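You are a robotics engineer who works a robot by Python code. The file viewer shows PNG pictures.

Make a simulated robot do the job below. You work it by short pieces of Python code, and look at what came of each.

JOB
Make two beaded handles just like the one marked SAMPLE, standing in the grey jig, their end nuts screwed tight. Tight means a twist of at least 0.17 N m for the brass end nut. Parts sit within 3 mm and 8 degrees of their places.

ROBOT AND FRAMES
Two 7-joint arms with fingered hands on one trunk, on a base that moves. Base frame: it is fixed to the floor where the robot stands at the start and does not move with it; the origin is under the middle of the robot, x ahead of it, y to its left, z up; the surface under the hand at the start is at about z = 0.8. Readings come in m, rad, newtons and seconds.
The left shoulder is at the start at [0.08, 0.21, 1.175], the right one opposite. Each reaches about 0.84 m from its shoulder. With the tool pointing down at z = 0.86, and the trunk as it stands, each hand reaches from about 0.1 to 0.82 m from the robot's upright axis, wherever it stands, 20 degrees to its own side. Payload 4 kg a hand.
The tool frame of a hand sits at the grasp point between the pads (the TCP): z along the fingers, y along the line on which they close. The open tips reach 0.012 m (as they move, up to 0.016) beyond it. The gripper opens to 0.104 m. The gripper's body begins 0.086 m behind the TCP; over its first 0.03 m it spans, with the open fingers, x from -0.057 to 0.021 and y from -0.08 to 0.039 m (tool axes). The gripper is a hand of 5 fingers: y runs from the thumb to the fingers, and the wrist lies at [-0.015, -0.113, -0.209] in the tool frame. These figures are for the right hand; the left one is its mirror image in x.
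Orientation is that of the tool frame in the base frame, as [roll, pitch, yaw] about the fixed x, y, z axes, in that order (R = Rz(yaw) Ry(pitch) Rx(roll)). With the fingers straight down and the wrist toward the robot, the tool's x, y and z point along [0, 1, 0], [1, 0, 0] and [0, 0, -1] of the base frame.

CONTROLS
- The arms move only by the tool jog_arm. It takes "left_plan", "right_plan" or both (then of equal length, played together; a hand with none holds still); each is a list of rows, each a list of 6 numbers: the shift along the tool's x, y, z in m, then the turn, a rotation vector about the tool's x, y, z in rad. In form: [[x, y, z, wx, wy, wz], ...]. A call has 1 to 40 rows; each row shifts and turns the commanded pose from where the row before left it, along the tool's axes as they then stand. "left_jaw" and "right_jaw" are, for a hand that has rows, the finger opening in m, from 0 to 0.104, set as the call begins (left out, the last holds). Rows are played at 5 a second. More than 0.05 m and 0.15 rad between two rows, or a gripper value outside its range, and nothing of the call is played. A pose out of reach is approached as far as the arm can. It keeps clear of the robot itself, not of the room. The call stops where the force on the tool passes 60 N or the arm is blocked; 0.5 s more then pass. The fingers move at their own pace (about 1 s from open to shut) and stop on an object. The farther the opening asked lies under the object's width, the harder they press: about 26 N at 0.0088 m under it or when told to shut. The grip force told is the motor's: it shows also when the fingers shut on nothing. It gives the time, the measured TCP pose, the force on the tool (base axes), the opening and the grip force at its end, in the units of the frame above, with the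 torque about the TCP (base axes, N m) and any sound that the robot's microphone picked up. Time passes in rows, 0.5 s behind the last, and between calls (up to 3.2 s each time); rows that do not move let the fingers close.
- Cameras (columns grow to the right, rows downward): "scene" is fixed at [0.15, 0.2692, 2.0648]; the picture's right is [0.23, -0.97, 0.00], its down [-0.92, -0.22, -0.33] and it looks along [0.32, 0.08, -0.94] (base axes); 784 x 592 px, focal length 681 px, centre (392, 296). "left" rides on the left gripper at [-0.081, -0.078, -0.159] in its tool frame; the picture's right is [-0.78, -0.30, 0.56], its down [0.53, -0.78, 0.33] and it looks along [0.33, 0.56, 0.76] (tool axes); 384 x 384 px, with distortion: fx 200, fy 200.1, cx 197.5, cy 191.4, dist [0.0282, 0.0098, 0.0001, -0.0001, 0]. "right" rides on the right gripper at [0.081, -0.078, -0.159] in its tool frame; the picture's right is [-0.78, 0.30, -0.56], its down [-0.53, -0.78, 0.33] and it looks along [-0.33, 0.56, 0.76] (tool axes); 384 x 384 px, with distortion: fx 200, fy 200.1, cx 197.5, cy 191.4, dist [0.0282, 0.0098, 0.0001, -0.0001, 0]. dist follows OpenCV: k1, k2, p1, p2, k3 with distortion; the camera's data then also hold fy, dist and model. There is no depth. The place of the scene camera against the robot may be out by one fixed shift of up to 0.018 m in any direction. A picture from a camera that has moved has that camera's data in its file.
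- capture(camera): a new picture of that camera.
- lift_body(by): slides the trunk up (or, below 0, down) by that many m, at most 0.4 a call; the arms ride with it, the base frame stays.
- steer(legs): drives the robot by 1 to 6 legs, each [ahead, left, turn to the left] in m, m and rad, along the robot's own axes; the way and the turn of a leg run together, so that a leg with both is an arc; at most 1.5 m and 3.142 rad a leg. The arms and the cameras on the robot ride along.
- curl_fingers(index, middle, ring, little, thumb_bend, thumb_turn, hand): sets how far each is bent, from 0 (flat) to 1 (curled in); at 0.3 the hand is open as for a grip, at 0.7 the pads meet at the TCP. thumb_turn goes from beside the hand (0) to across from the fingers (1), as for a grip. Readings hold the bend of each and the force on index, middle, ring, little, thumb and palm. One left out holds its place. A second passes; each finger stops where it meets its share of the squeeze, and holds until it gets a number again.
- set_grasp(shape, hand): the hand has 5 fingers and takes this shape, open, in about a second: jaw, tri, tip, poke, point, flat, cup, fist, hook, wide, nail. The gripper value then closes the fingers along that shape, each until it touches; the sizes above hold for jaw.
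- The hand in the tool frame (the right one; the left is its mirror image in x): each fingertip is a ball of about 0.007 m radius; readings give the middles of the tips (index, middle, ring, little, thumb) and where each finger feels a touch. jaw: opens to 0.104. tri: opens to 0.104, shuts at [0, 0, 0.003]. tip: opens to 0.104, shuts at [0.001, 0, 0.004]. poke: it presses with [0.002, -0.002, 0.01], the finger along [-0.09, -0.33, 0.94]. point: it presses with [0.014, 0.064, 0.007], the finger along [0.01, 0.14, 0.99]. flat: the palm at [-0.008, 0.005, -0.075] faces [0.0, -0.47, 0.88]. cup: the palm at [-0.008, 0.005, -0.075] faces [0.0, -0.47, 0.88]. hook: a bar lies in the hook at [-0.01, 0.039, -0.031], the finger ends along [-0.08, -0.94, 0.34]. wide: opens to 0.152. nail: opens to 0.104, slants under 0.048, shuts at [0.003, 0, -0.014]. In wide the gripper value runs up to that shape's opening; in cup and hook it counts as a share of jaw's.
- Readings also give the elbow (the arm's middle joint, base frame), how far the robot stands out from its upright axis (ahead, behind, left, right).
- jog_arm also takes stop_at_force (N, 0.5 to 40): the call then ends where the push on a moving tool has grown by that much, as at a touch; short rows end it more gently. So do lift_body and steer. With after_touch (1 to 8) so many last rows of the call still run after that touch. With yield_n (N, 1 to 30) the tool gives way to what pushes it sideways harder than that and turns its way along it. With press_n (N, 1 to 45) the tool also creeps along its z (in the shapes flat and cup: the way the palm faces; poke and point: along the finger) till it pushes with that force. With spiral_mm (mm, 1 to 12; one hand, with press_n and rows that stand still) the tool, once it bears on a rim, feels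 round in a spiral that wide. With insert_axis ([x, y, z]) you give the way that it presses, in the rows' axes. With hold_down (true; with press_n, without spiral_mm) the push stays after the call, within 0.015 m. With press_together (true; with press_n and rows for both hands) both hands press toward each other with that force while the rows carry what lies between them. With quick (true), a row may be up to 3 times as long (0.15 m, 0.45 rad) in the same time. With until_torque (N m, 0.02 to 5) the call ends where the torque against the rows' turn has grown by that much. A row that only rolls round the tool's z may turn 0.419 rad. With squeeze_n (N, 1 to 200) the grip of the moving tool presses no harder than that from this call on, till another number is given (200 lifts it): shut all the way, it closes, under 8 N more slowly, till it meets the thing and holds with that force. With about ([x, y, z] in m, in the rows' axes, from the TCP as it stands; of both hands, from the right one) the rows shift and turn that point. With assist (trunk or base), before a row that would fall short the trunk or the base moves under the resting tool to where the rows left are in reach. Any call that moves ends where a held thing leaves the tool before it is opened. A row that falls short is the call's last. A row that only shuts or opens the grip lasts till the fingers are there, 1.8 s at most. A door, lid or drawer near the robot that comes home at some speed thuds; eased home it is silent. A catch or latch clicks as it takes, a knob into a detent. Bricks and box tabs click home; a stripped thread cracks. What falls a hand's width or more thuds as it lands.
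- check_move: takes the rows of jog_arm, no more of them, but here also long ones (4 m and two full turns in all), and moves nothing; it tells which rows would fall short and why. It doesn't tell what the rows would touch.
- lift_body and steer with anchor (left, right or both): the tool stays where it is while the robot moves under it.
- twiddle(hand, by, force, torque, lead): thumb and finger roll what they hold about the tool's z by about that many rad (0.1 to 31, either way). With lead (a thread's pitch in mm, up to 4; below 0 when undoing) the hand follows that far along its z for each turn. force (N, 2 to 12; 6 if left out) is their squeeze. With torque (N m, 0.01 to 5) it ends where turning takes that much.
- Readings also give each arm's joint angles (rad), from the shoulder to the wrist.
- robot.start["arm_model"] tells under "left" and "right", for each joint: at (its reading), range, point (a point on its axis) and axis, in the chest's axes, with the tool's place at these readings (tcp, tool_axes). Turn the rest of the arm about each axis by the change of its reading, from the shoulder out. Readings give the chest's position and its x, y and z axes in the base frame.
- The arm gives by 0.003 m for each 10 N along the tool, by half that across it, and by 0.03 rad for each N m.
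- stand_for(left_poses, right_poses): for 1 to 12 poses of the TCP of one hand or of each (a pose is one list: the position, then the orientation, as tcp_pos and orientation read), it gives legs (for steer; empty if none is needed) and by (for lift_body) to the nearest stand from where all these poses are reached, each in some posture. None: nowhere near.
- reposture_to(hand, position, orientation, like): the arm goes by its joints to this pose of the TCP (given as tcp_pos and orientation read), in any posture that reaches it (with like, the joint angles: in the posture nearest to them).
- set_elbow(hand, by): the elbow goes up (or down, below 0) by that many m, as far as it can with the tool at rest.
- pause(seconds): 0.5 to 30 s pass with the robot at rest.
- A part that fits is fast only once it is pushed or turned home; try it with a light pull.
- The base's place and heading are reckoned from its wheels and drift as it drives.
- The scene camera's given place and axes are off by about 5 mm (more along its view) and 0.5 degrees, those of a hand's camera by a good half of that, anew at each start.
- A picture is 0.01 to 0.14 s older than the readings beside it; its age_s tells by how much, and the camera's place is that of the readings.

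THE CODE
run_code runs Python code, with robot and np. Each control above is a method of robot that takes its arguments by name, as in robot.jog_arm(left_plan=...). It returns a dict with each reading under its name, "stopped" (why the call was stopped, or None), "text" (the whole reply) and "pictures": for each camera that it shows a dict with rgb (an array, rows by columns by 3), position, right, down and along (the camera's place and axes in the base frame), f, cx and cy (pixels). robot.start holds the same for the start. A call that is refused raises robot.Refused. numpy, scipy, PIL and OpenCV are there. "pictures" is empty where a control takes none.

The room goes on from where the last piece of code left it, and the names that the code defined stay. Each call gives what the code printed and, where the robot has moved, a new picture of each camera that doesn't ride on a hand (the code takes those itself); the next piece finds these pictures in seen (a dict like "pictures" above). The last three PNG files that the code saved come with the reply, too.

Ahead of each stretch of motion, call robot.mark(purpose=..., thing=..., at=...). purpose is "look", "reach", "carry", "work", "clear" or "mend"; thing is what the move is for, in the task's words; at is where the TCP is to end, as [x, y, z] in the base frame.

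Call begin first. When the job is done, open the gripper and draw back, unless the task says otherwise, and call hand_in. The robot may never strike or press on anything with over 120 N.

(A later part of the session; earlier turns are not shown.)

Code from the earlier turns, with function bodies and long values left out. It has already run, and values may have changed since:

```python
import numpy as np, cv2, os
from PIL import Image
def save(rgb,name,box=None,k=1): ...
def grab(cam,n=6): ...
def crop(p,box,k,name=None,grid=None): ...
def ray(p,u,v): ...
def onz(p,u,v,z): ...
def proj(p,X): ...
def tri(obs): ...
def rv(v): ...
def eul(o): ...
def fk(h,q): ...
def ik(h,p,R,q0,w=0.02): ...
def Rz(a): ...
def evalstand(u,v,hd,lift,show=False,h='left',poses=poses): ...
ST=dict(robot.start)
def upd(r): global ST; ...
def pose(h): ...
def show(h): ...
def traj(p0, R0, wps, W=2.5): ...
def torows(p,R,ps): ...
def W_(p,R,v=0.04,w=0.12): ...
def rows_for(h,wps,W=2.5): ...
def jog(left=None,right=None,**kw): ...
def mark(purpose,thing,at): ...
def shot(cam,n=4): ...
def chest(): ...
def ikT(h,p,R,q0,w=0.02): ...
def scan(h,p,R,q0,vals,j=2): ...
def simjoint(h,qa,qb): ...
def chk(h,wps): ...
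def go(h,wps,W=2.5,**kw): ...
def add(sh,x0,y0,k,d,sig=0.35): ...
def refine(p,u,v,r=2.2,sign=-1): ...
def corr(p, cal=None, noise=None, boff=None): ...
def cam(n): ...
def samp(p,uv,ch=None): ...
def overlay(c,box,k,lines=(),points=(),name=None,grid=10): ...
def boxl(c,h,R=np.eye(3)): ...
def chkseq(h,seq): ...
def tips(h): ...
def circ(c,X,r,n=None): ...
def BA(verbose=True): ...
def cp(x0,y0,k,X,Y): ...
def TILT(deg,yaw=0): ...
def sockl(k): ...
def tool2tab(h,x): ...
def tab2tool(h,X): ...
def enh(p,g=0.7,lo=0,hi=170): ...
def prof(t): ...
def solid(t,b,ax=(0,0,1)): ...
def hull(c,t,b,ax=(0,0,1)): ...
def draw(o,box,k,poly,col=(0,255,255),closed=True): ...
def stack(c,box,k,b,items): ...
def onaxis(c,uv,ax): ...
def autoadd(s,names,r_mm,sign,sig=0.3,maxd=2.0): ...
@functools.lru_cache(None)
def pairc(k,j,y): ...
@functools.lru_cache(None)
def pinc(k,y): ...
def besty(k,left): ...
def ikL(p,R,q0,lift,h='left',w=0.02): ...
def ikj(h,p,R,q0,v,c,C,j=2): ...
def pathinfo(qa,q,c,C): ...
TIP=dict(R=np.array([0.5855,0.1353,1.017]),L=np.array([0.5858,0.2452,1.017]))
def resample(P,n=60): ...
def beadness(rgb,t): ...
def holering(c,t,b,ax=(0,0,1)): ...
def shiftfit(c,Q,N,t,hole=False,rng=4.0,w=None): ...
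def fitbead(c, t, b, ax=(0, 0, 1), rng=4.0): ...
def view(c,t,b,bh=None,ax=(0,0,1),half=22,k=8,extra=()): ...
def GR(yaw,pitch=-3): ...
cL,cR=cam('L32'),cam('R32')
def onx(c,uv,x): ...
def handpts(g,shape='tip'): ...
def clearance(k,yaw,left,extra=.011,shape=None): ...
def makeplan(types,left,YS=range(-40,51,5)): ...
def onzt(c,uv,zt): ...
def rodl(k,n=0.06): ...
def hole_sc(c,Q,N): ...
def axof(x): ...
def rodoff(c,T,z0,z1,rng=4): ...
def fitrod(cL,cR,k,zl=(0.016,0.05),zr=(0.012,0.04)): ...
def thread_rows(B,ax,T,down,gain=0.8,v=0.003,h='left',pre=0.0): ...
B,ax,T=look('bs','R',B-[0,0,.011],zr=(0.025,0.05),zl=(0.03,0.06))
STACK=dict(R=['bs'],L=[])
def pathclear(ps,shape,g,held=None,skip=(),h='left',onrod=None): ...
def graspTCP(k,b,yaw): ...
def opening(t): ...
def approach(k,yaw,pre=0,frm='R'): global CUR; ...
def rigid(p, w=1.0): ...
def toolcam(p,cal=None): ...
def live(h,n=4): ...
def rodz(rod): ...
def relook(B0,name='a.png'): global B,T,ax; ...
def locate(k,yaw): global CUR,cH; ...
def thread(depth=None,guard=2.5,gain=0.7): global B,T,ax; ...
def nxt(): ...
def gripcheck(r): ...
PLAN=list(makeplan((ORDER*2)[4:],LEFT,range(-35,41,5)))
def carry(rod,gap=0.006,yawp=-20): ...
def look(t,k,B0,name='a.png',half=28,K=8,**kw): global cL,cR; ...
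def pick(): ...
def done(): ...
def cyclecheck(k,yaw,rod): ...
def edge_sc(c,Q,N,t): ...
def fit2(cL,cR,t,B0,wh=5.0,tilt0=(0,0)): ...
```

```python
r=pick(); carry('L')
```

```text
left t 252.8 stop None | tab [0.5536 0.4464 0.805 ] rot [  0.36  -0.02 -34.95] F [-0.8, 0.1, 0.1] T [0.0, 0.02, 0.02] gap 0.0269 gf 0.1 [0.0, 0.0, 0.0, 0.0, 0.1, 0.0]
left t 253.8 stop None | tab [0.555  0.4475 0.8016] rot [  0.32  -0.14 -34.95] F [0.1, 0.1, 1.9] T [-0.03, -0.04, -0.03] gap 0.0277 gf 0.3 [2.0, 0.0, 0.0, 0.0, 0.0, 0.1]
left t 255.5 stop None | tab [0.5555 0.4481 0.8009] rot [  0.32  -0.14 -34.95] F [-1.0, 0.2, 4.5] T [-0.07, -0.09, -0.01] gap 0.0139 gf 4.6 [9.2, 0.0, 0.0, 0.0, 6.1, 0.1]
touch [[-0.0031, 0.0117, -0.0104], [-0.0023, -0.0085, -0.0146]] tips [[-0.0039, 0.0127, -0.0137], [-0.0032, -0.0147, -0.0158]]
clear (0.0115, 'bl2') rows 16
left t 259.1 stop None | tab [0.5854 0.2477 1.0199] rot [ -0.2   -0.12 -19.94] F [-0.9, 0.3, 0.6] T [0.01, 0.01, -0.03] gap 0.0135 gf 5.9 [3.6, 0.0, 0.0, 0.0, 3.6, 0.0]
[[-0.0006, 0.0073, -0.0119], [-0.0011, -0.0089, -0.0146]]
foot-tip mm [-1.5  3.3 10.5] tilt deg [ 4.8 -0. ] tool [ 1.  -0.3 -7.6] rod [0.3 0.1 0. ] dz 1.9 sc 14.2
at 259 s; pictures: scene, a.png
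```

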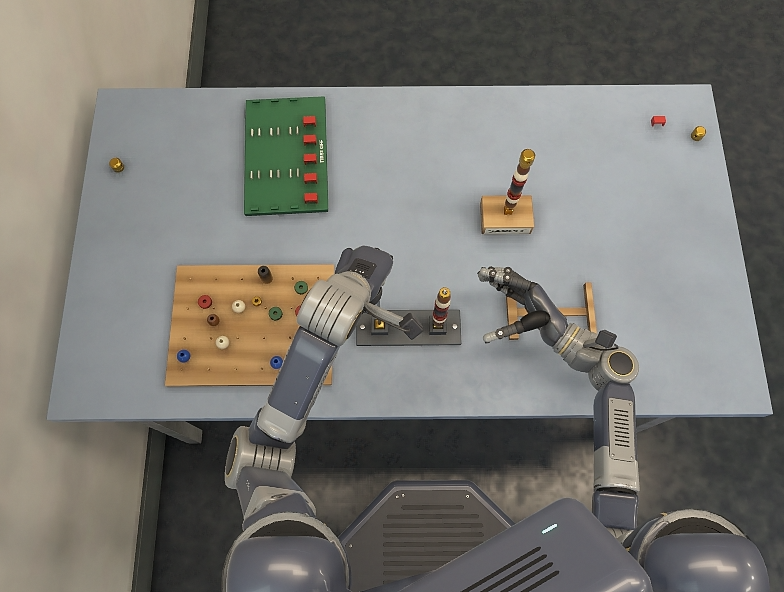

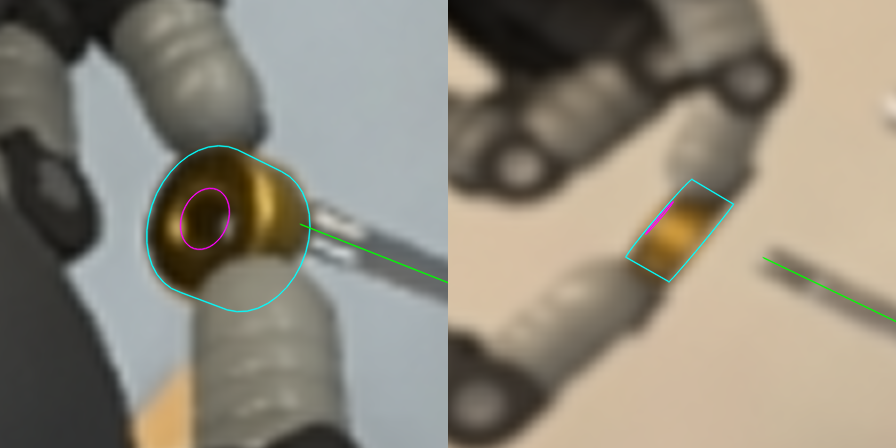

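```python
thread()
```

```text
left t 261.0 stop None | tab [0.5884 0.2434 0.9954] rot [  0.32  -3.48 -20.02] F [0.2, 0.4, 0.3] T [0.03, 0.02, 0.0] gap 0.0135 gf 5.1 [3.6, 0.1, 0.0, 0.0, 3.5, 0.0]
foot-tip mm [  1.7   0.7 -14.8] tilt deg [1.9 3.4] tool [ 0.7 -0.3 -6.8] rod [-0.4 -1.8  0. ] dz 0.9 sc 9.7
on rod: True
at 261 s; pictures: scene, b.png
```

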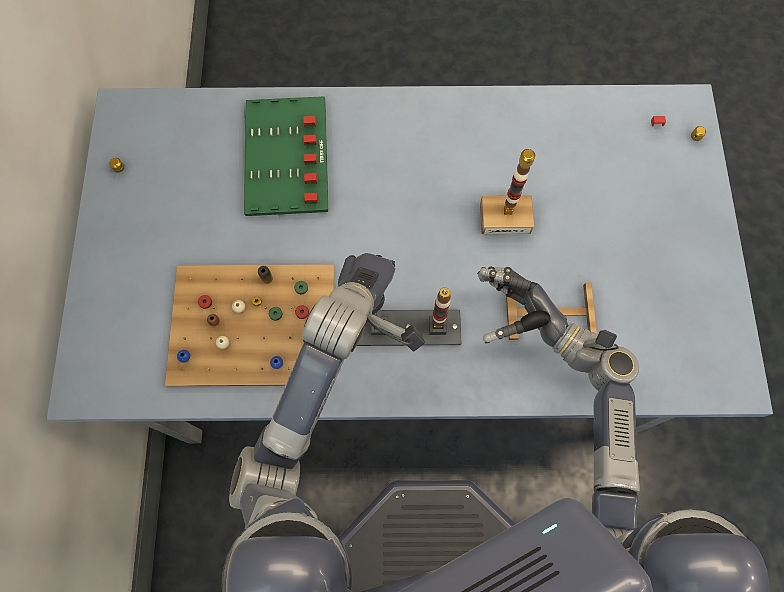

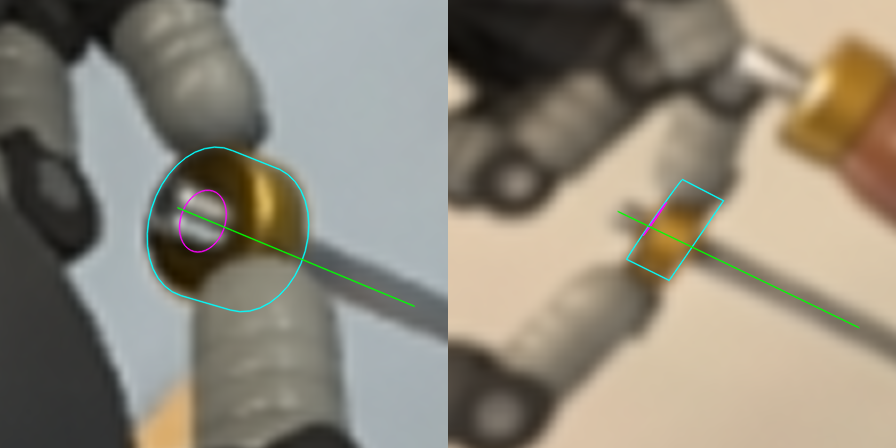

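```python
done(); print(cyclecheck(*PLAN[0][:2],'L')); nxt()
```

```text
{'R': ['bs', 'br', 'wh', 'rd', 'bk', 'rd', 'wh', 'br', 'bs'], 'L': ['bs']}
every row is in reach
clear (0.0095, 'br3') rows 16
left t 265.7 stop None | tab [0.5996 0.561  0.8503] rot [ -1.18  -2.84 -29.89] F [-1.2, -0.7, -0.3] T [0.02, -0.01, 0.02] gap 0.0322 gf 0.1 [0.1, 0.0, 0.1, 0.1, 0.1, 0.1]
[1.047, 0.628, -0.515, 1.124, 0.923, -1.368, -1.131] []
br3 sil [2.  0.8] hole [1. 1.] scores 4.1 0.45
at 266 s; pictures: scene, h.png
```

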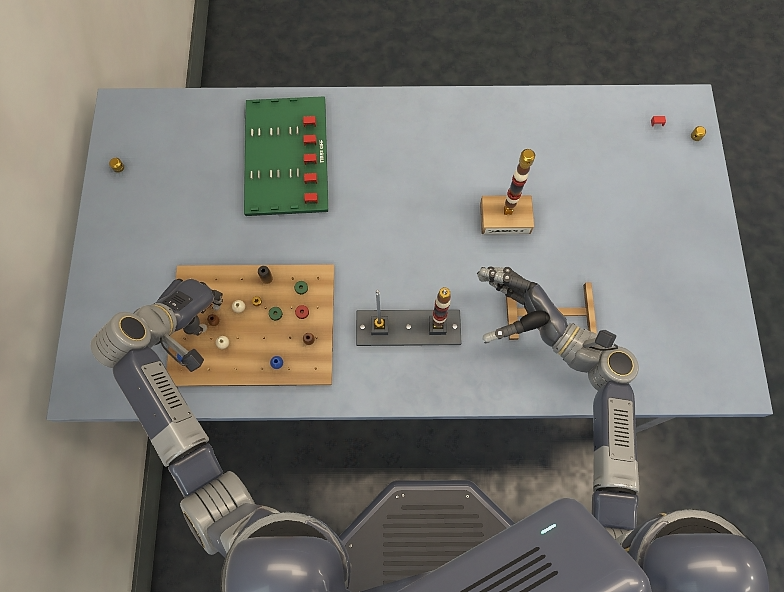

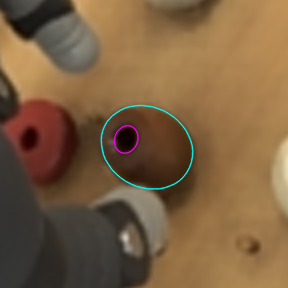

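```python
r=pick(); carry('L')
```

```text
left t 267.0 stop None | tab [0.6016 0.561  0.8254] rot [ -0.7   -3.09 -29.9 ] F [0.5, -0.2, -0.1] T [0.02, -0.01, 0.01] gap 0.0322 gf 0.0 [0.1, 0.0, 0.0, 0.0, 0.0, 0.0]
left t 268.3 stop None | tab [0.6014 0.561  0.8254] rot [ -0.62  -2.99 -29.96] F [-0.3, -0.3, 0.5] T [0.02, -0.04, -0.02] gap 0.0185 gf 7.4 [6.7, 0.0, 0.1, 0.0, 6.6, 0.0]
touch [[-0.0004, 0.0112, 0.0041], [0.001, -0.0111, 0.0041]] tips [[-0.0004, 0.0159, 0.0045], [0.0003, -0.0166, 0.0032]]
clear (0.0125, 'L') rows 18
left t 272.3 stop None | tab [0.5859 0.2456 1.0383] rot [ -0.37  -3.07 -20.17] F [-0.4, -0.3, 1.2] T [0.0, -0.02, -0.01] gap 0.0181 gf 7.3 [6.3, 0.0, 0.0, 0.0, 6.1, 0.0]
[[0.0006, 0.0107, 0.0046], [0.001, -0.0098, 0.0047]]
foot-tip mm [-0.6 -0.5  4.5] tilt deg [-1.8  0.2] tool [ 0.  -0.3 16.9] rod [0.4 0.7 0. ] dz -1.4 sc 19.1
at 272 s; pictures: scene, a.png
```

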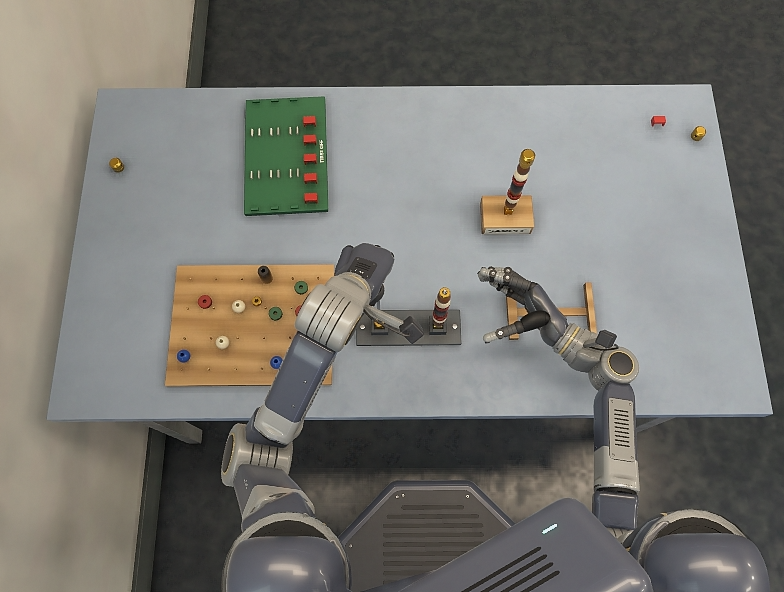

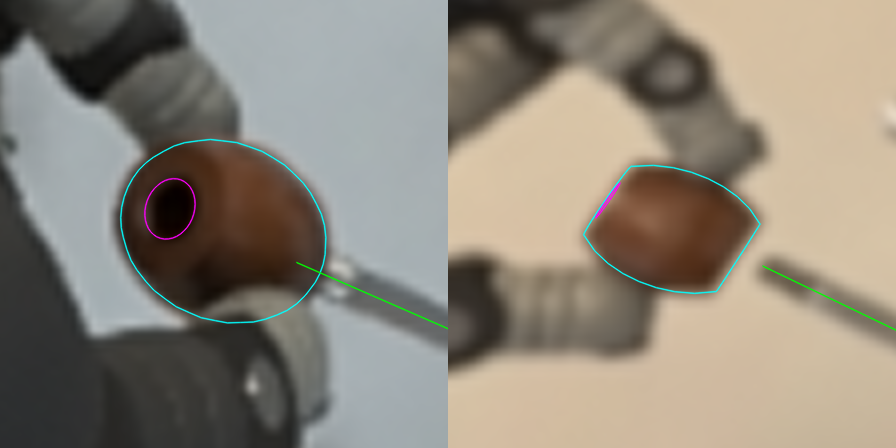

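```python
thread()
```

```text
left t 274.7 stop None | tab [0.586  0.2452 1.0056] rot [ -0.51  -3.16 -20.22] F [-0.7, -0.1, -0.9] T [-0.01, 0.01, 0.0] gap 0.0181 gf 7.1 [6.2, 0.1, 0.0, 0.0, 6.1, 0.1]
foot-tip mm [ -0.3  -0.3 -28.8] tilt deg [0.6 2.4] tool [-0.1 -0.1 17.4] rod [ 0.4 -0.2  0. ] dz -1.5 sc 16.3
on rod: True
at 275 s; pictures: scene, b.png
```

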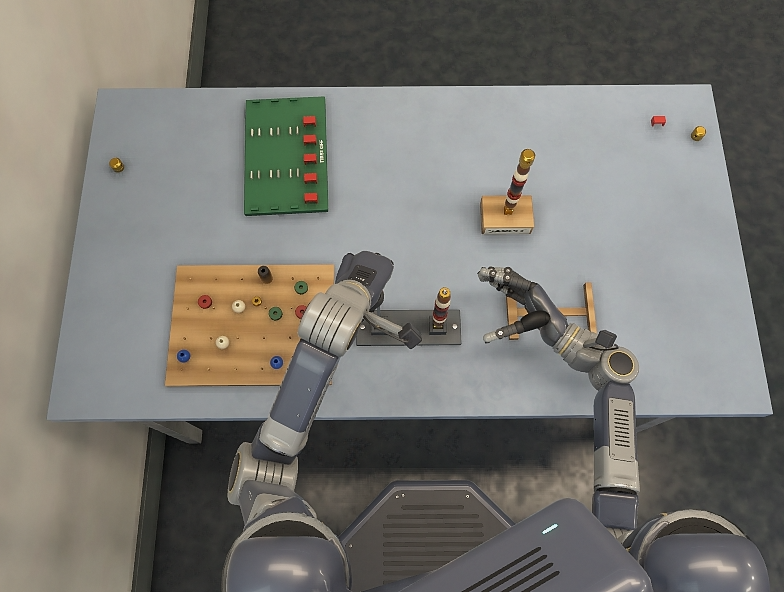

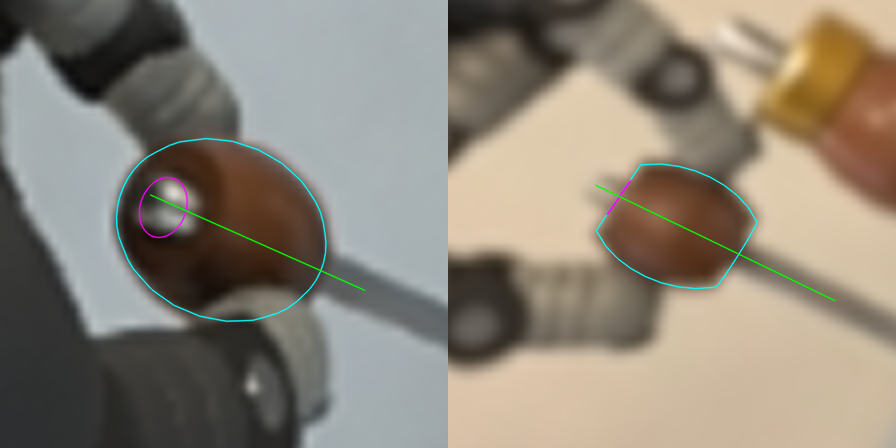

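```python
done(); print(cyclecheck(*PLAN[0][:2],'L')); nxt()
```

```text
{'R': ['bs', 'br', 'wh', 'rd', 'bk', 'rd', 'wh', 'br', 'bs'], 'L': ['bs', 'br']}
every row is in reach
clear (0.0094, 'wh3') rows 15
left t 279.4 stop None | tab [0.5553 0.5416 0.8491] rot [ 0.41 -2.71  5.32] F [-0.2, 0.9, -0.7] T [-0.03, 0.01, 0.0] gap 0.0351 gf 0.2 [0.1, 0.1, 0.1, 0.0, 0.0, 0.0]
[1.145, 0.251, -0.546, 1.609, 0.454, -1.203, -0.504] []
wh3 sil [2.2 2.3] hole [1.4 1.2] scores 7.4 0.29
at 279 s; pictures: scene, h.png
```

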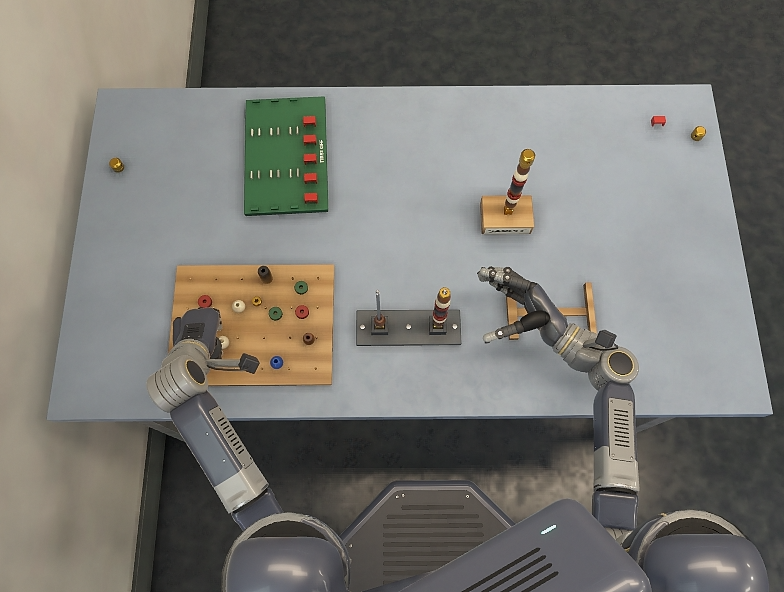

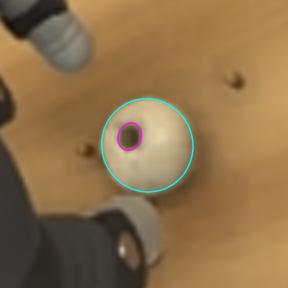

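```python
r=pick(); carry('L')
```

```text
left t 280.8 stop None | tab [0.5592 0.5414 0.8234] rot [-0.16 -3.08  4.76] F [0.0, -0.1, -0.1] T [-0.01, 0.02, -0.01] gap 0.0351 gf 0.2 [0.0, 0.0, 0.1, 0.0, 0.0, 0.0]
left t 282.1 stop None | tab [0.5592 0.5413 0.8235] rot [-0.04 -3.08  4.76] F [-0.2, 0.4, -1.1] T [0.01, -0.03, -0.02] gap 0.0223 gf 5.9 [4.9, 0.1, 0.0, 0.1, 4.9, 0.0]
touch [[-0.0001, 0.0126, 0.0035], [-0.0012, -0.0121, 0.0032]] tips [[0.0001, 0.0169, 0.0041], [0.0004, -0.0187, 0.0022]]
clear (0.0131, 'L') rows 17
left t 285.8 stop None | tab [0.5862 0.2446 1.0363] rot [ -0.3   -2.73 -19.94] F [-0.2, 0.2, 0.9] T [0.02, 0.02, 0.03] gap 0.0222 gf 6.0 [4.8, 0.0, 0.0, 0.0, 4.7, 0.0]
[[0.0001, 0.0113, 0.0037], [-0.0006, -0.0117, 0.0028]]
foot-tip mm [-1.2 -0.7  5.8] tilt deg [-1.1 -0.4] tool [-0.8 -1.  13.5] rod [ 0.2 -0.6  0. ] dz -0.6 sc 14.5
at 286 s; pictures: scene, a.png
```

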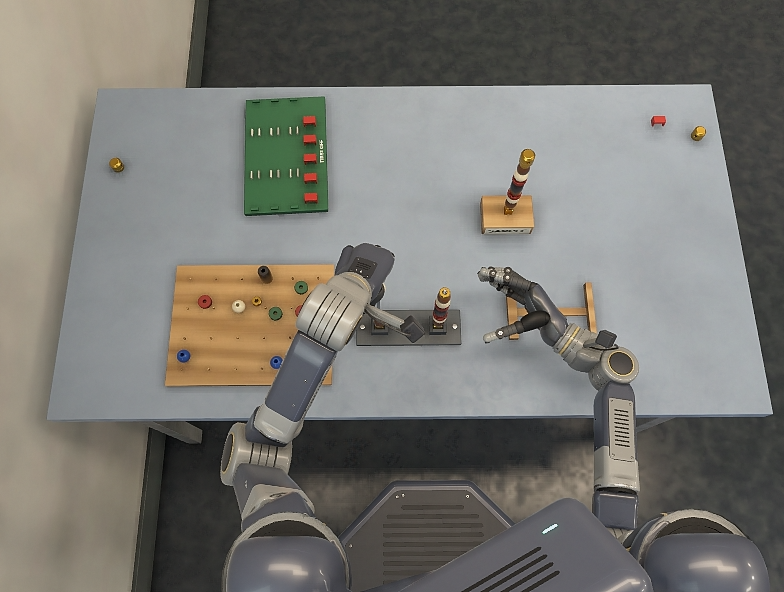

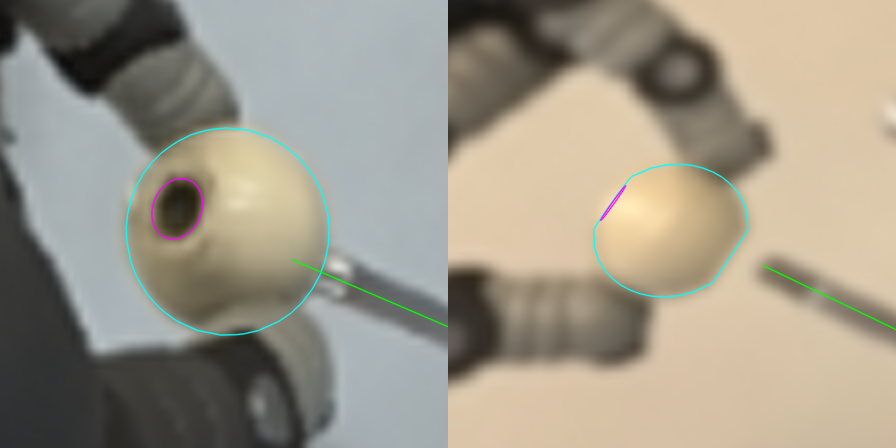

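```python
thread()
```

```text
left t 288.2 stop None | tab [0.5864 0.2447 1.0039] rot [ -0.3   -2.73 -19.94] F [-0.5, 0.4, 0.3] T [0.01, -0.03, 0.02] gap 0.0222 gf 5.8 [4.8, 0.0, 0.1, 0.0, 4.9, 0.0]
foot-tip mm [  0.3   0.2 -27.6] tilt deg [ 0.6 -3.4] tool [ 0.6  0.  14.5] rod [ 0.3 -0.5  0. ] dz 0.1 sc 12.8
on rod: True
at 288 s; pictures: scene, b.png
```

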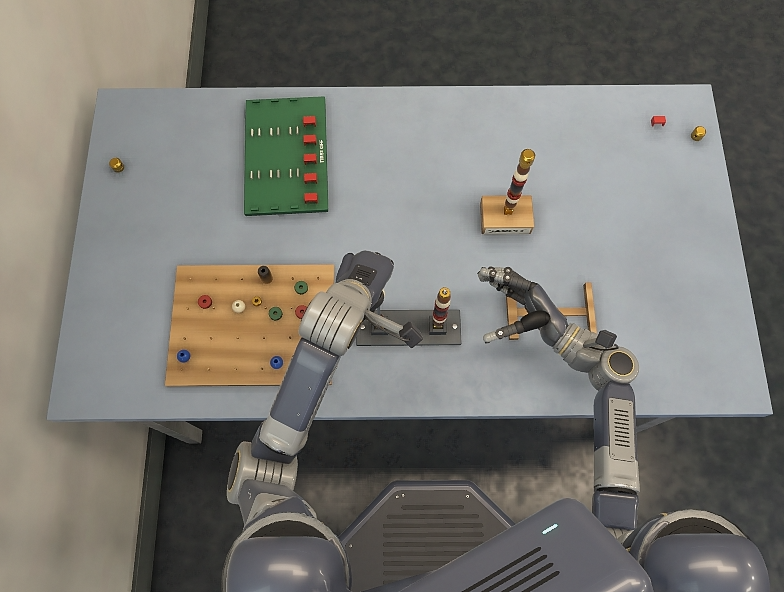

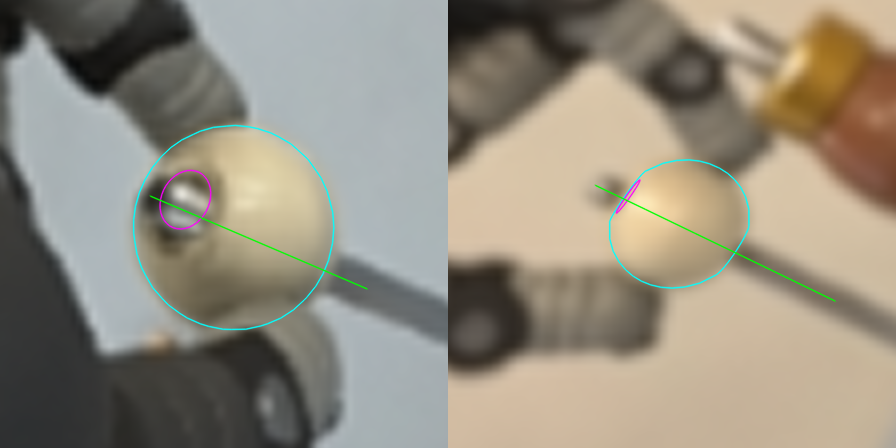

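```python
done(); print(cyclecheck(*PLAN[0][:2],'L')); nxt()
```

```text
{'R': ['bs', 'br', 'wh', 'rd', 'bk', 'rd', 'wh', 'br', 'bs'], 'L': ['bs', 'br', 'wh']}
every row is in reach
clear (0.0119, 'rd1') rows 17
left t 293.2 stop None | tab [0.6406 0.5847 0.8165] rot [-0.23 -0.03 -0.17] F [-0.4, -1.0, 0.0] T [0.0, -0.01, 0.01] gap 0.037 gf 0.1 [0.0, 0.0, 0.1, 0.0, 0.0, 0.0]
[0.958, 0.613, -0.553, 1.063, 0.637, -1.035, -0.564] []
rd1 sil [ 0.8 -0.2] hole [ 0.4 -1. ] scores 5.2 0.32
at 293 s; pictures: scene, h.png
```

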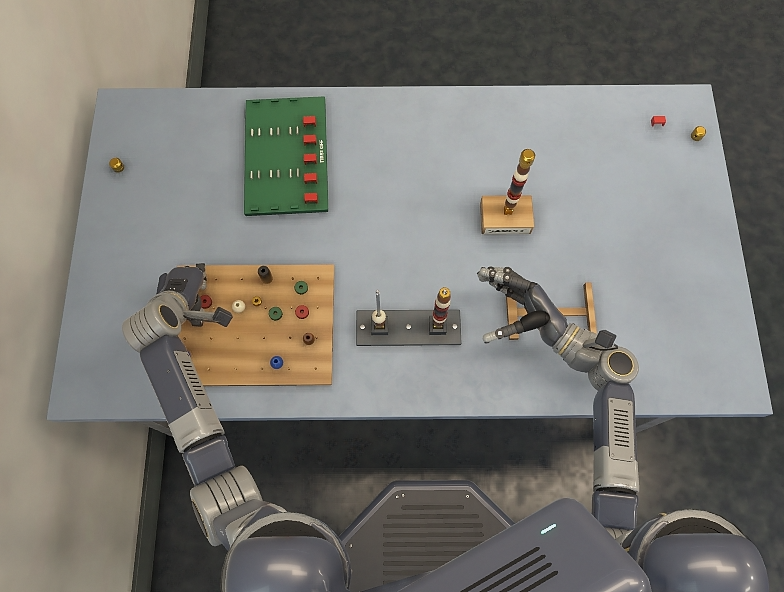

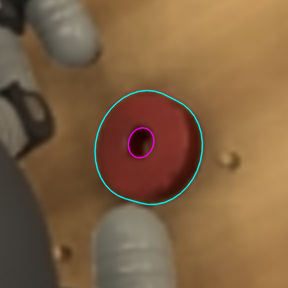

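```python
r=pick(); carry('L')
```

```text
left t 294.3 stop None | tab [0.6397 0.5812 0.8045] rot [-0.23  0.15  0.52] F [0.0, 0.2, 0.0] T [0.01, 0.03, 0.0] gap 0.037 gf 0.0 [0.1, 0.0, 0.0, 0.0, 0.0, 0.0]
left t 295.2 stop None | tab [0.6422 0.5814 0.801 ] rot [ 0.   -0.15  0.34] F [0.8, 1.1, 0.6] T [-0.03, 0.01, -0.03] gap 0.0371 gf 0.1 [1.4, 0.0, 0.0, 0.1, 0.1, 0.0]
left t 297.7 stop None | tab [0.6411 0.581  0.8012] rot [ 0.   -0.15  0.46] F [-0.2, 0.8, 3.7] T [-0.02, -0.02, 0.02] gap 0.0212 gf 4.4 [8.0, 0.0, 0.1, 0.1, 6.0, 0.0]
touch [[-0.0026, 0.0133, -0.0104], [-0.0008, -0.0129, -0.0132]] tips [[-0.0033, 0.0177, -0.0144], [-0.0029, -0.0187, -0.0153]]
clear (0.0147, 'L') rows 19
left t 302.0 stop None | tab [0.5853 0.2456 1.0124] rot [  0.03   0.15 -20.28] F [0.5, 0.3, 0.3] T [0.0, 0.01, 0.04] gap 0.0204 gf 5.0 [5.4, 0.1, 0.0, 0.1, 5.5, 0.0]
[[-0.0013, 0.0127, -0.0128], [-0.0015, -0.0134, -0.0143]]
foot-tip mm [-1.8  2.3  3.6] tilt deg [2.6 0. ] tool [-0.2 -0.7 -8.2] rod [-0.3 -1.9  0. ] dz 0.2 sc 19.9
at 302 s; pictures: scene, a.png
```

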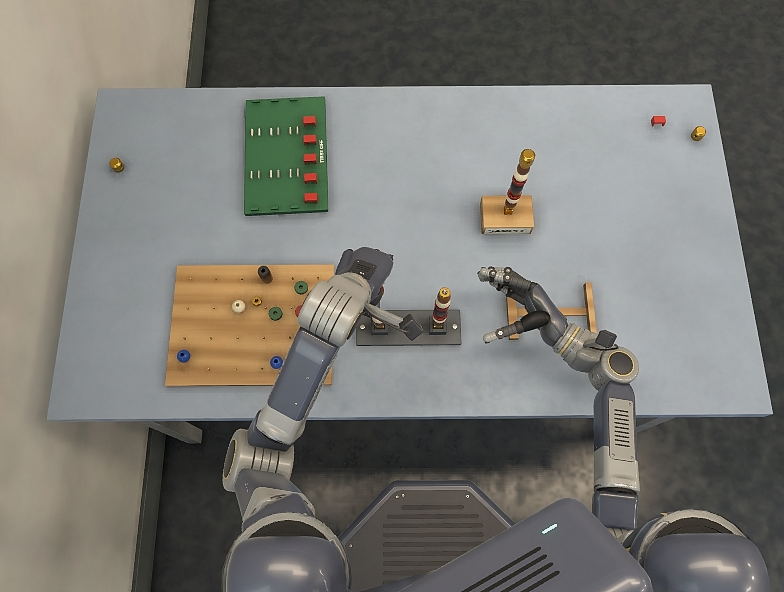

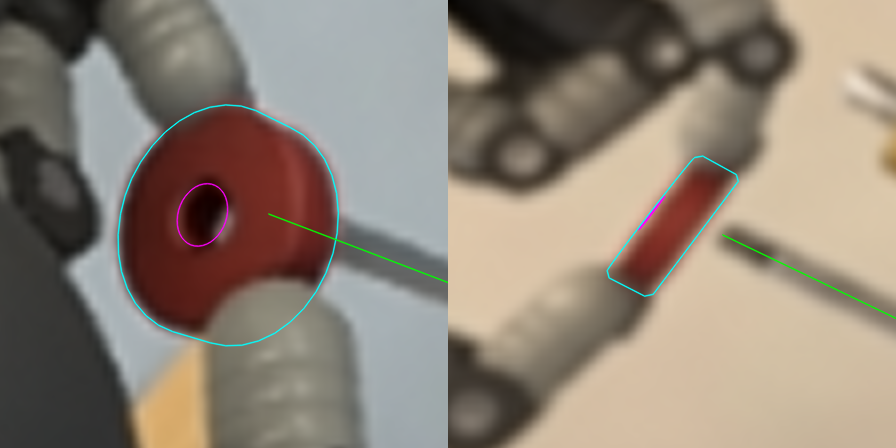

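```python
thread()
```

```text
left t 303.8 stop None | tab [0.5882 0.2433 0.9958] rot [  0.3   -1.61 -20.17] F [-0.1, 0.4, 0.1] T [0.0, -0.01, 0.02] gap 0.0204 gf 4.4 [5.4, 0.0, 0.0, 0.1, 5.6, 0.0]
foot-tip mm [  0.4  -0.4 -12.5] tilt deg [0.4 2.7] tool [-0.3 -0.7 -8.7] rod [ 0.  -1.7  0. ] dz 0.5 sc 18.0
on rod: True
at 304 s; pictures: scene, b.png
```

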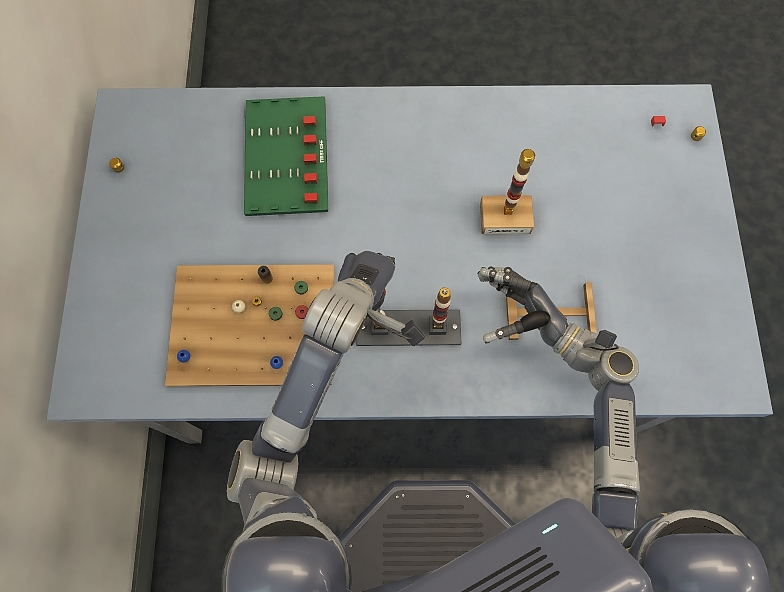

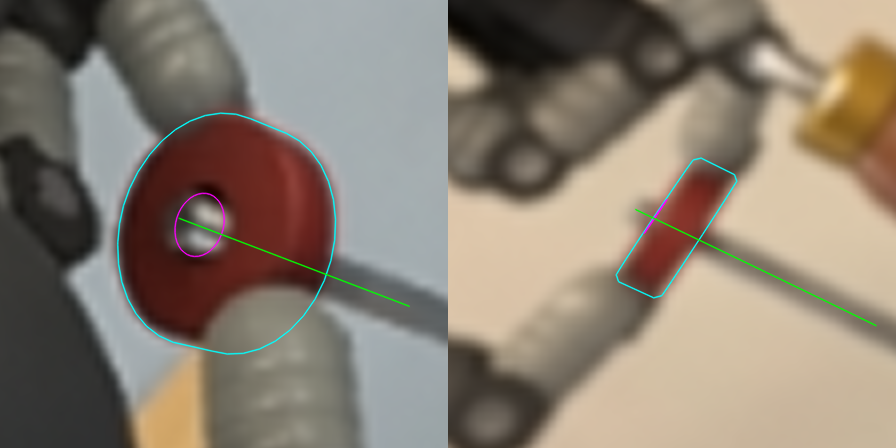

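```python
done(); print(cyclecheck(*PLAN[0][:2],'L')); nxt()
```

```text
{'R': ['bs', 'br', 'wh', 'rd', 'bk', 'rd', 'wh', 'br', 'bs'], 'L': ['bs', 'br', 'wh', 'rd']}
every row is in reach
clear (0.0094, 'bk2') rows 15
left t 308.1 stop None | tab [0.6873 0.4662 0.8732] rot [ 0.06 -2.67  4.87] F [-1.3, -0.7, -0.6] T [0.01, 0.0, 0.03] gap 0.0349 gf 0.2 [0.1, 0.0, 0.0, 0.0, 0.0, 0.0]
[0.752, 0.569, -0.628, 1.332, 0.358, -1.101, -0.044] []
bk2 sil [ 0.6 -1.2] hole [ 0.5 -1.9] scores 7.8 0.45
at 308 s; pictures: scene, h.png
```

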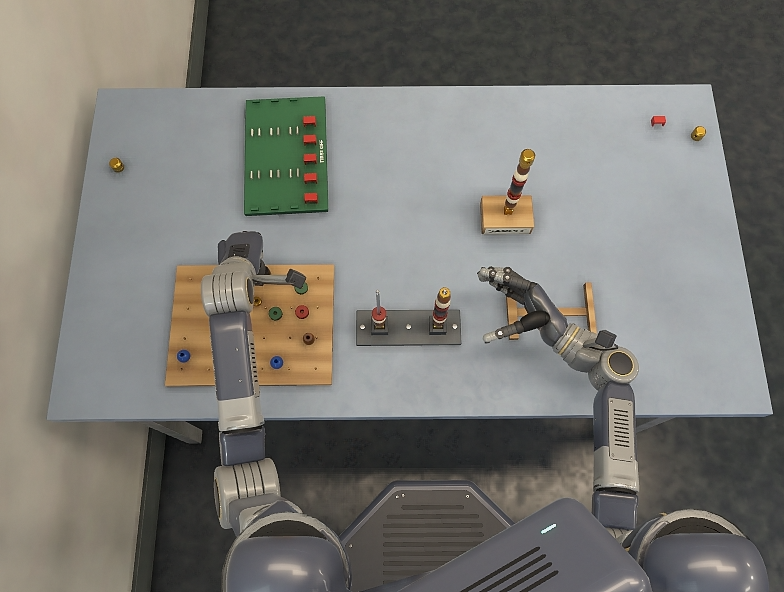

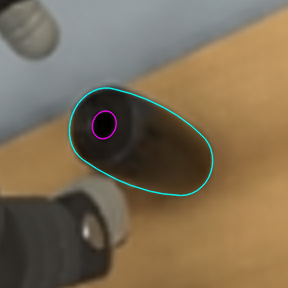

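```python
r=pick(); carry('L')
```

```text
left t 309.6 stop None | tab [0.6881 0.4639 0.8393] rot [ 0.2  -3.24  5.21] F [0.3, -0.2, 0.0] T [0.0, 0.05, -0.04] gap 0.0349 gf 0.0 [0.0, 0.1, 0.0, 0.0, 0.0, 0.1]
left t 311.3 stop None | tab [0.688  0.464  0.8396] rot [ 0.2  -3.24  5.21] F [0.0, 0.1, -0.6] T [0.02, -0.01, 0.04] gap 0.0233 gf 7.7 [6.2, 0.0, 0.0, 0.0, 6.4, 0.0]
touch [[0.0008, 0.0129, 0.0029], [-0.0001, -0.0105, 0.0033]] tips [[-0.0005, 0.0172, 0.0028], [0.0007, -0.0158, 0.002]]
clear (0.013, 'L') rows 16
left t 315.0 stop None | tab [0.5832 0.2464 1.0537] rot [ -0.42  -3.   -20.22] F [0.1, 0.2, 0.0] T [0.0, -0.02, 0.01] gap 0.0201 gf 7.3 [5.8, 0.1, 0.0, 0.0, 6.0, 0.0]
[[-0.0001, 0.013, 0.0039], [0.001, -0.0113, 0.0035]]
foot-tip mm [-2.4  3.7  5.7] tilt deg [ 1.1 -2. ] tool [ 3.1 -1.3 31. ] rod [0.3 0.3 0. ] dz 0.6 sc 20.2
at 315 s; pictures: scene, a.png
```

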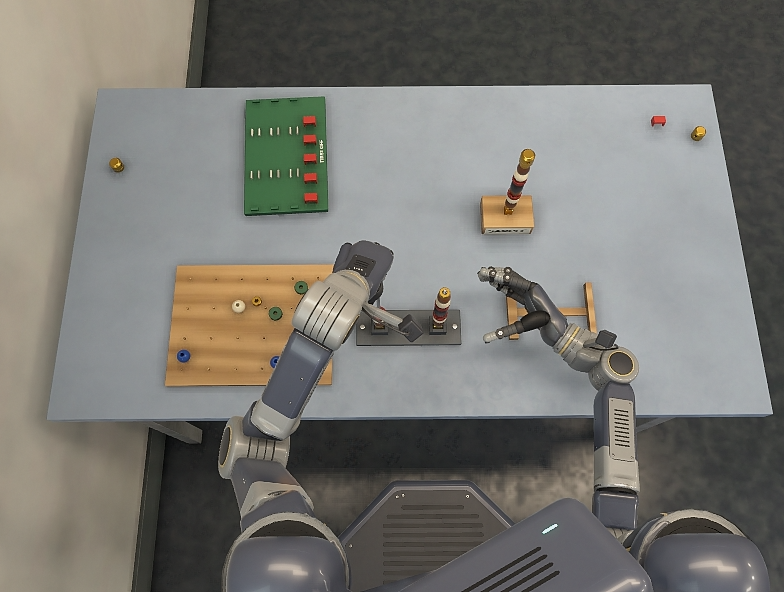

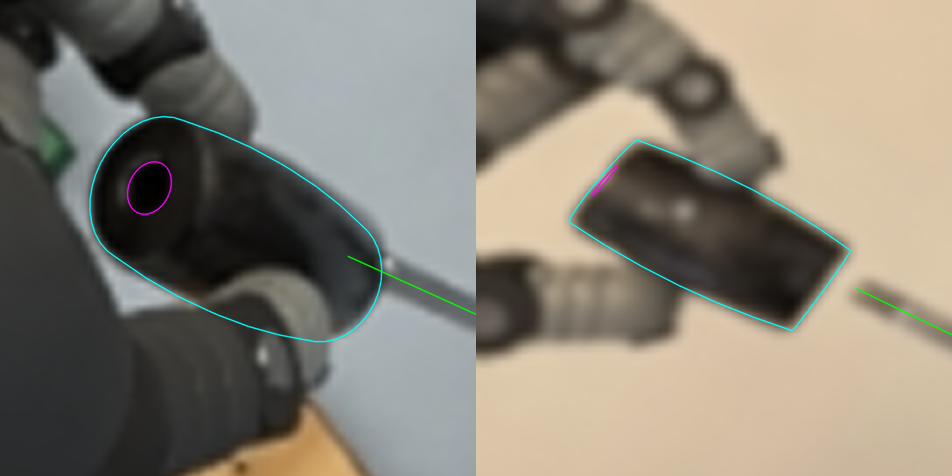

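```python
def bright(c,g=0.55):
    c2=dict(c); c2['rgb']=(255*(c['rgb']/255.)**g).astype(np.uint8); return c2
print(cL.keys())
a=view(bright(cL),'bk',B,None,ax,30,12,[np.linspace(T,T-[0,0,.05],6)])
px=proj(cL,B+[0,0,0.023])[0]; x0,y0=int(px[0])-30,int(px[1])-30
b=cv2.resize(bright(cL)['rgb'][y0:y0+60,x0:x0+60],None,fx=12,fy=12,interpolation=cv2.INTER_CUBIC)
Image.fromarray(np.hstack([a,b])).save('c.png')
```

```text
dict_keys(['position', 'right', 'down', 'along', 'f', 'cx', 'cy', 'fy', 'dist', 'model', 'age_s', 'rgb', 'hand', 'tcp', 'clock'])
at 315 s; pictures: c.png
```

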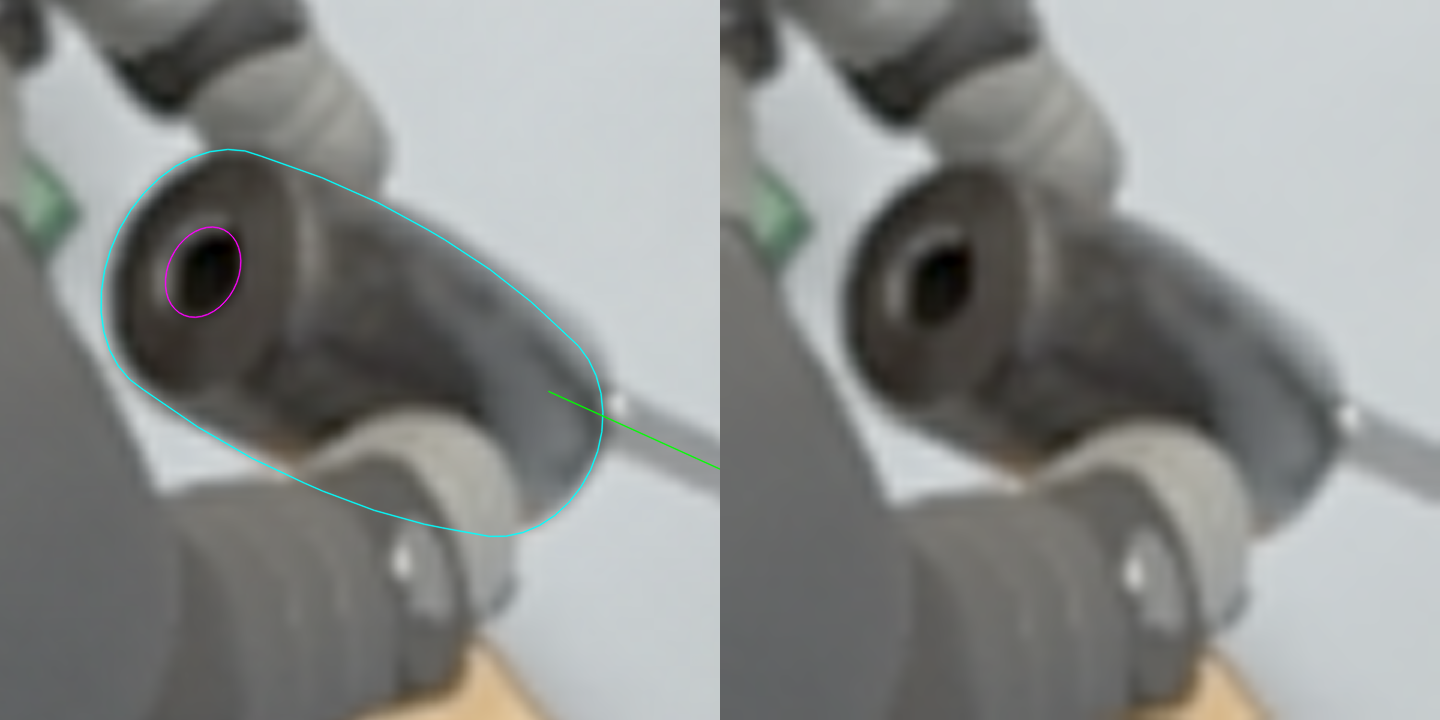

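```python
B=B+[0,-0.0013,0]; ax=ax+[0,0.028,0]; ax/=np.linalg.norm(ax)
Image.fromarray(np.hstack([view(bright(cL),'bk',B,None,ax,30,8),view(bright(cR),'bk',B,None,ax,30,8)])).save('c.png')
thread()
```

```text
left t 317.9 stop None | tab [0.5846 0.2435 1.0043] rot [ -0.53  -2.98 -20.22] F [0.3, 0.1, -1.0] T [0.0, 0.04, -0.02] gap 0.0229 gf 7.9 [6.2, 0.0, 0.1, 0.0, 6.4, 0.0]
foot-tip mm [  0.    1.7 -42.5] tilt deg [ 0.5 -1.6] tool [ 3.2 -0.8 29.8] rod [-0.3 -0.8  0. ] dz 1.9 sc 19.3
on rod: True
at 318 s; pictures: scene, c.png, b.png
```

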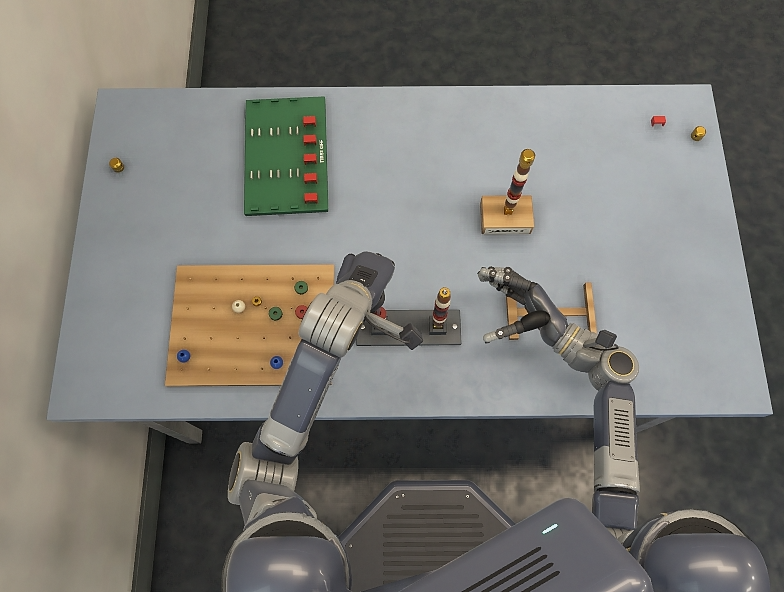

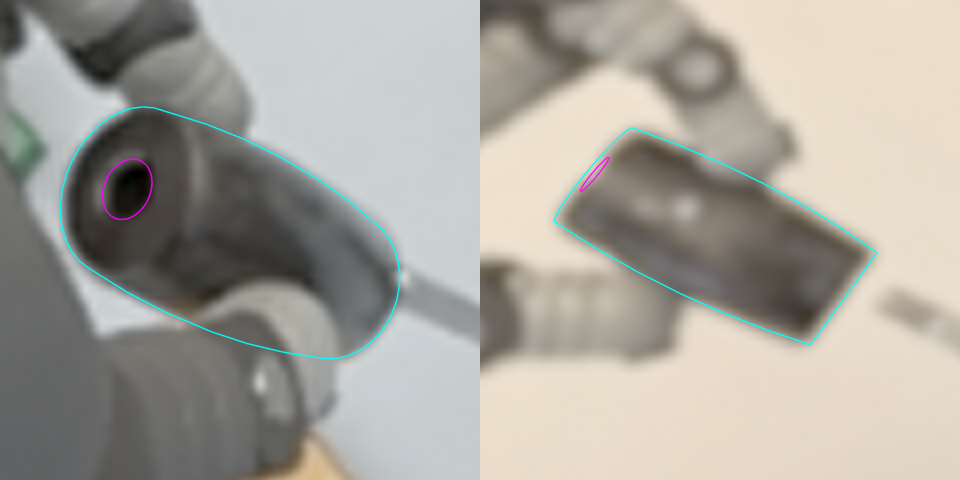

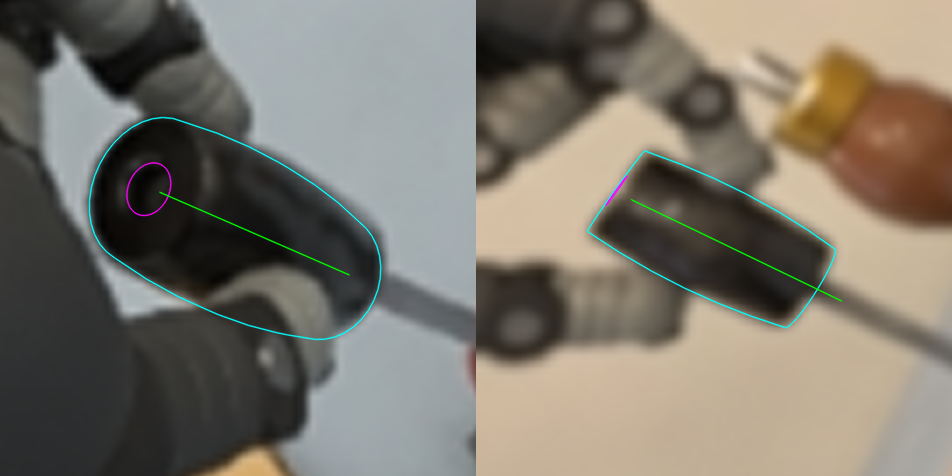

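```python
done(); print(cyclecheck(*PLAN[0][:2],'L')); nxt()
```

```text
{'R': ['bs', 'br', 'wh', 'rd', 'bk', 'rd', 'wh', 'br', 'bs'], 'L': ['bs', 'br', 'wh', 'rd', 'bk']}
every row is in reach
clear (0.0119, 'rd2') rows 14
left t 321.9 stop None | tab [0.6185 0.3949 0.8199] rot [  0.07  -0.18 -34.61] F [1.2, -0.9, -0.1] T [0.0, 0.0, 0.02] gap 0.0365 gf 0.0 [0.0, 0.1, 0.0, 0.0, 0.0, 0.0]
[0.855, 0.436, -0.695, 1.344, 0.742, -1.222, -0.834] []
rd2 sil [1.2 0.1] hole [ 0.5 -0.5] scores 5.8 0.38
at 322 s; pictures: scene, h.png
```

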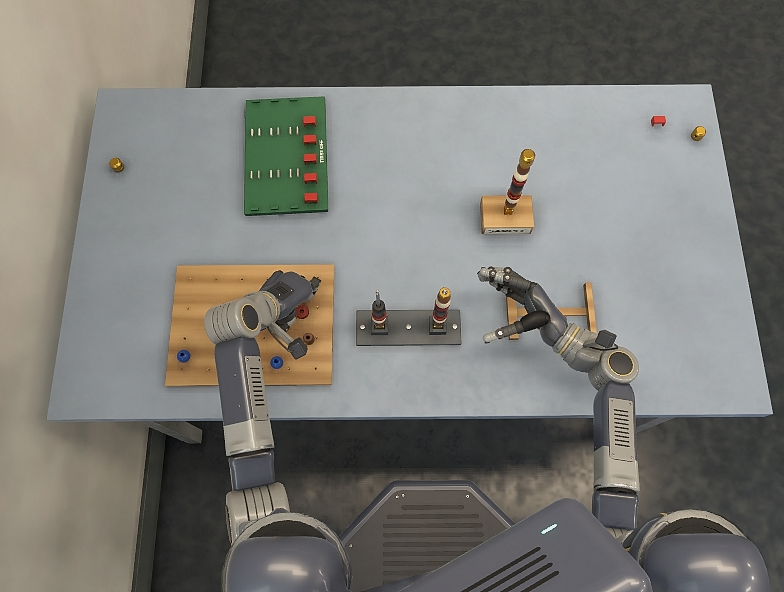

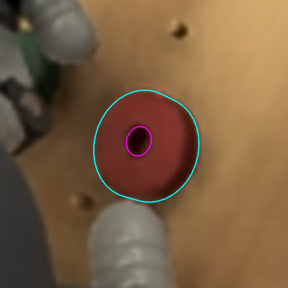

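```python
r=pick(); carry('L')
```

```text
left t 323.0 stop None | tab [0.6196 0.394  0.8042] rot [  0.05  -0.23 -35.06] F [0.1, -0.4, -0.5] T [0.0, 0.03, 0.01] gap 0.0365 gf 0.1 [0.0, 0.1, 0.1, 0.0, 0.0, 0.0]
left t 324.1 stop None | tab [0.6196 0.3937 0.8016] rot [  0.01  -0.35 -35.06] F [0.2, -1.1, 2.7] T [-0.02, -0.06, -0.05] gap 0.0373 gf 0.0 [2.4, 0.0, 0.0, 0.0, 0.0, 0.1]
left t 326.0 stop None | tab [0.6195 0.3941 0.8013] rot [  0.07  -0.36 -35.07] F [-0.4, 0.0, 3.4] T [-0.07, -0.02, 0.0] gap 0.0212 gf 4.9 [8.8, 0.0, 0.0, 0.0, 6.3, 0.1]
touch [[-0.0035, 0.0133, -0.0103], [-0.0011, -0.0137, -0.0146]] tips [[-0.0033, 0.0177, -0.0139], [-0.0017, -0.0195, -0.0148]]
clear (0.0133, 'gr1') rows 16
left t 329.7 stop None | tab [0.589  0.2453 1.0125] rot [  0.11   0.31 -20.17] F [-0.3, -0.8, 0.3] T [-0.01, -0.01, 0.0] gap 0.0203 gf 2.6 [3.8, 0.0, 0.0, 0.0, 3.9, 0.1]
[[-0.0001, 0.012, -0.0131], [-0.0002, -0.0142, -0.0149]]
foot-tip mm [0.9 0.6 2.4] tilt deg [2.6 0. ] tool [-0.9 -1.2 -6.9] rod [ 0. -1.  0.] dz -1.0 sc 20.4
at 330 s; pictures: scene, a.png
```

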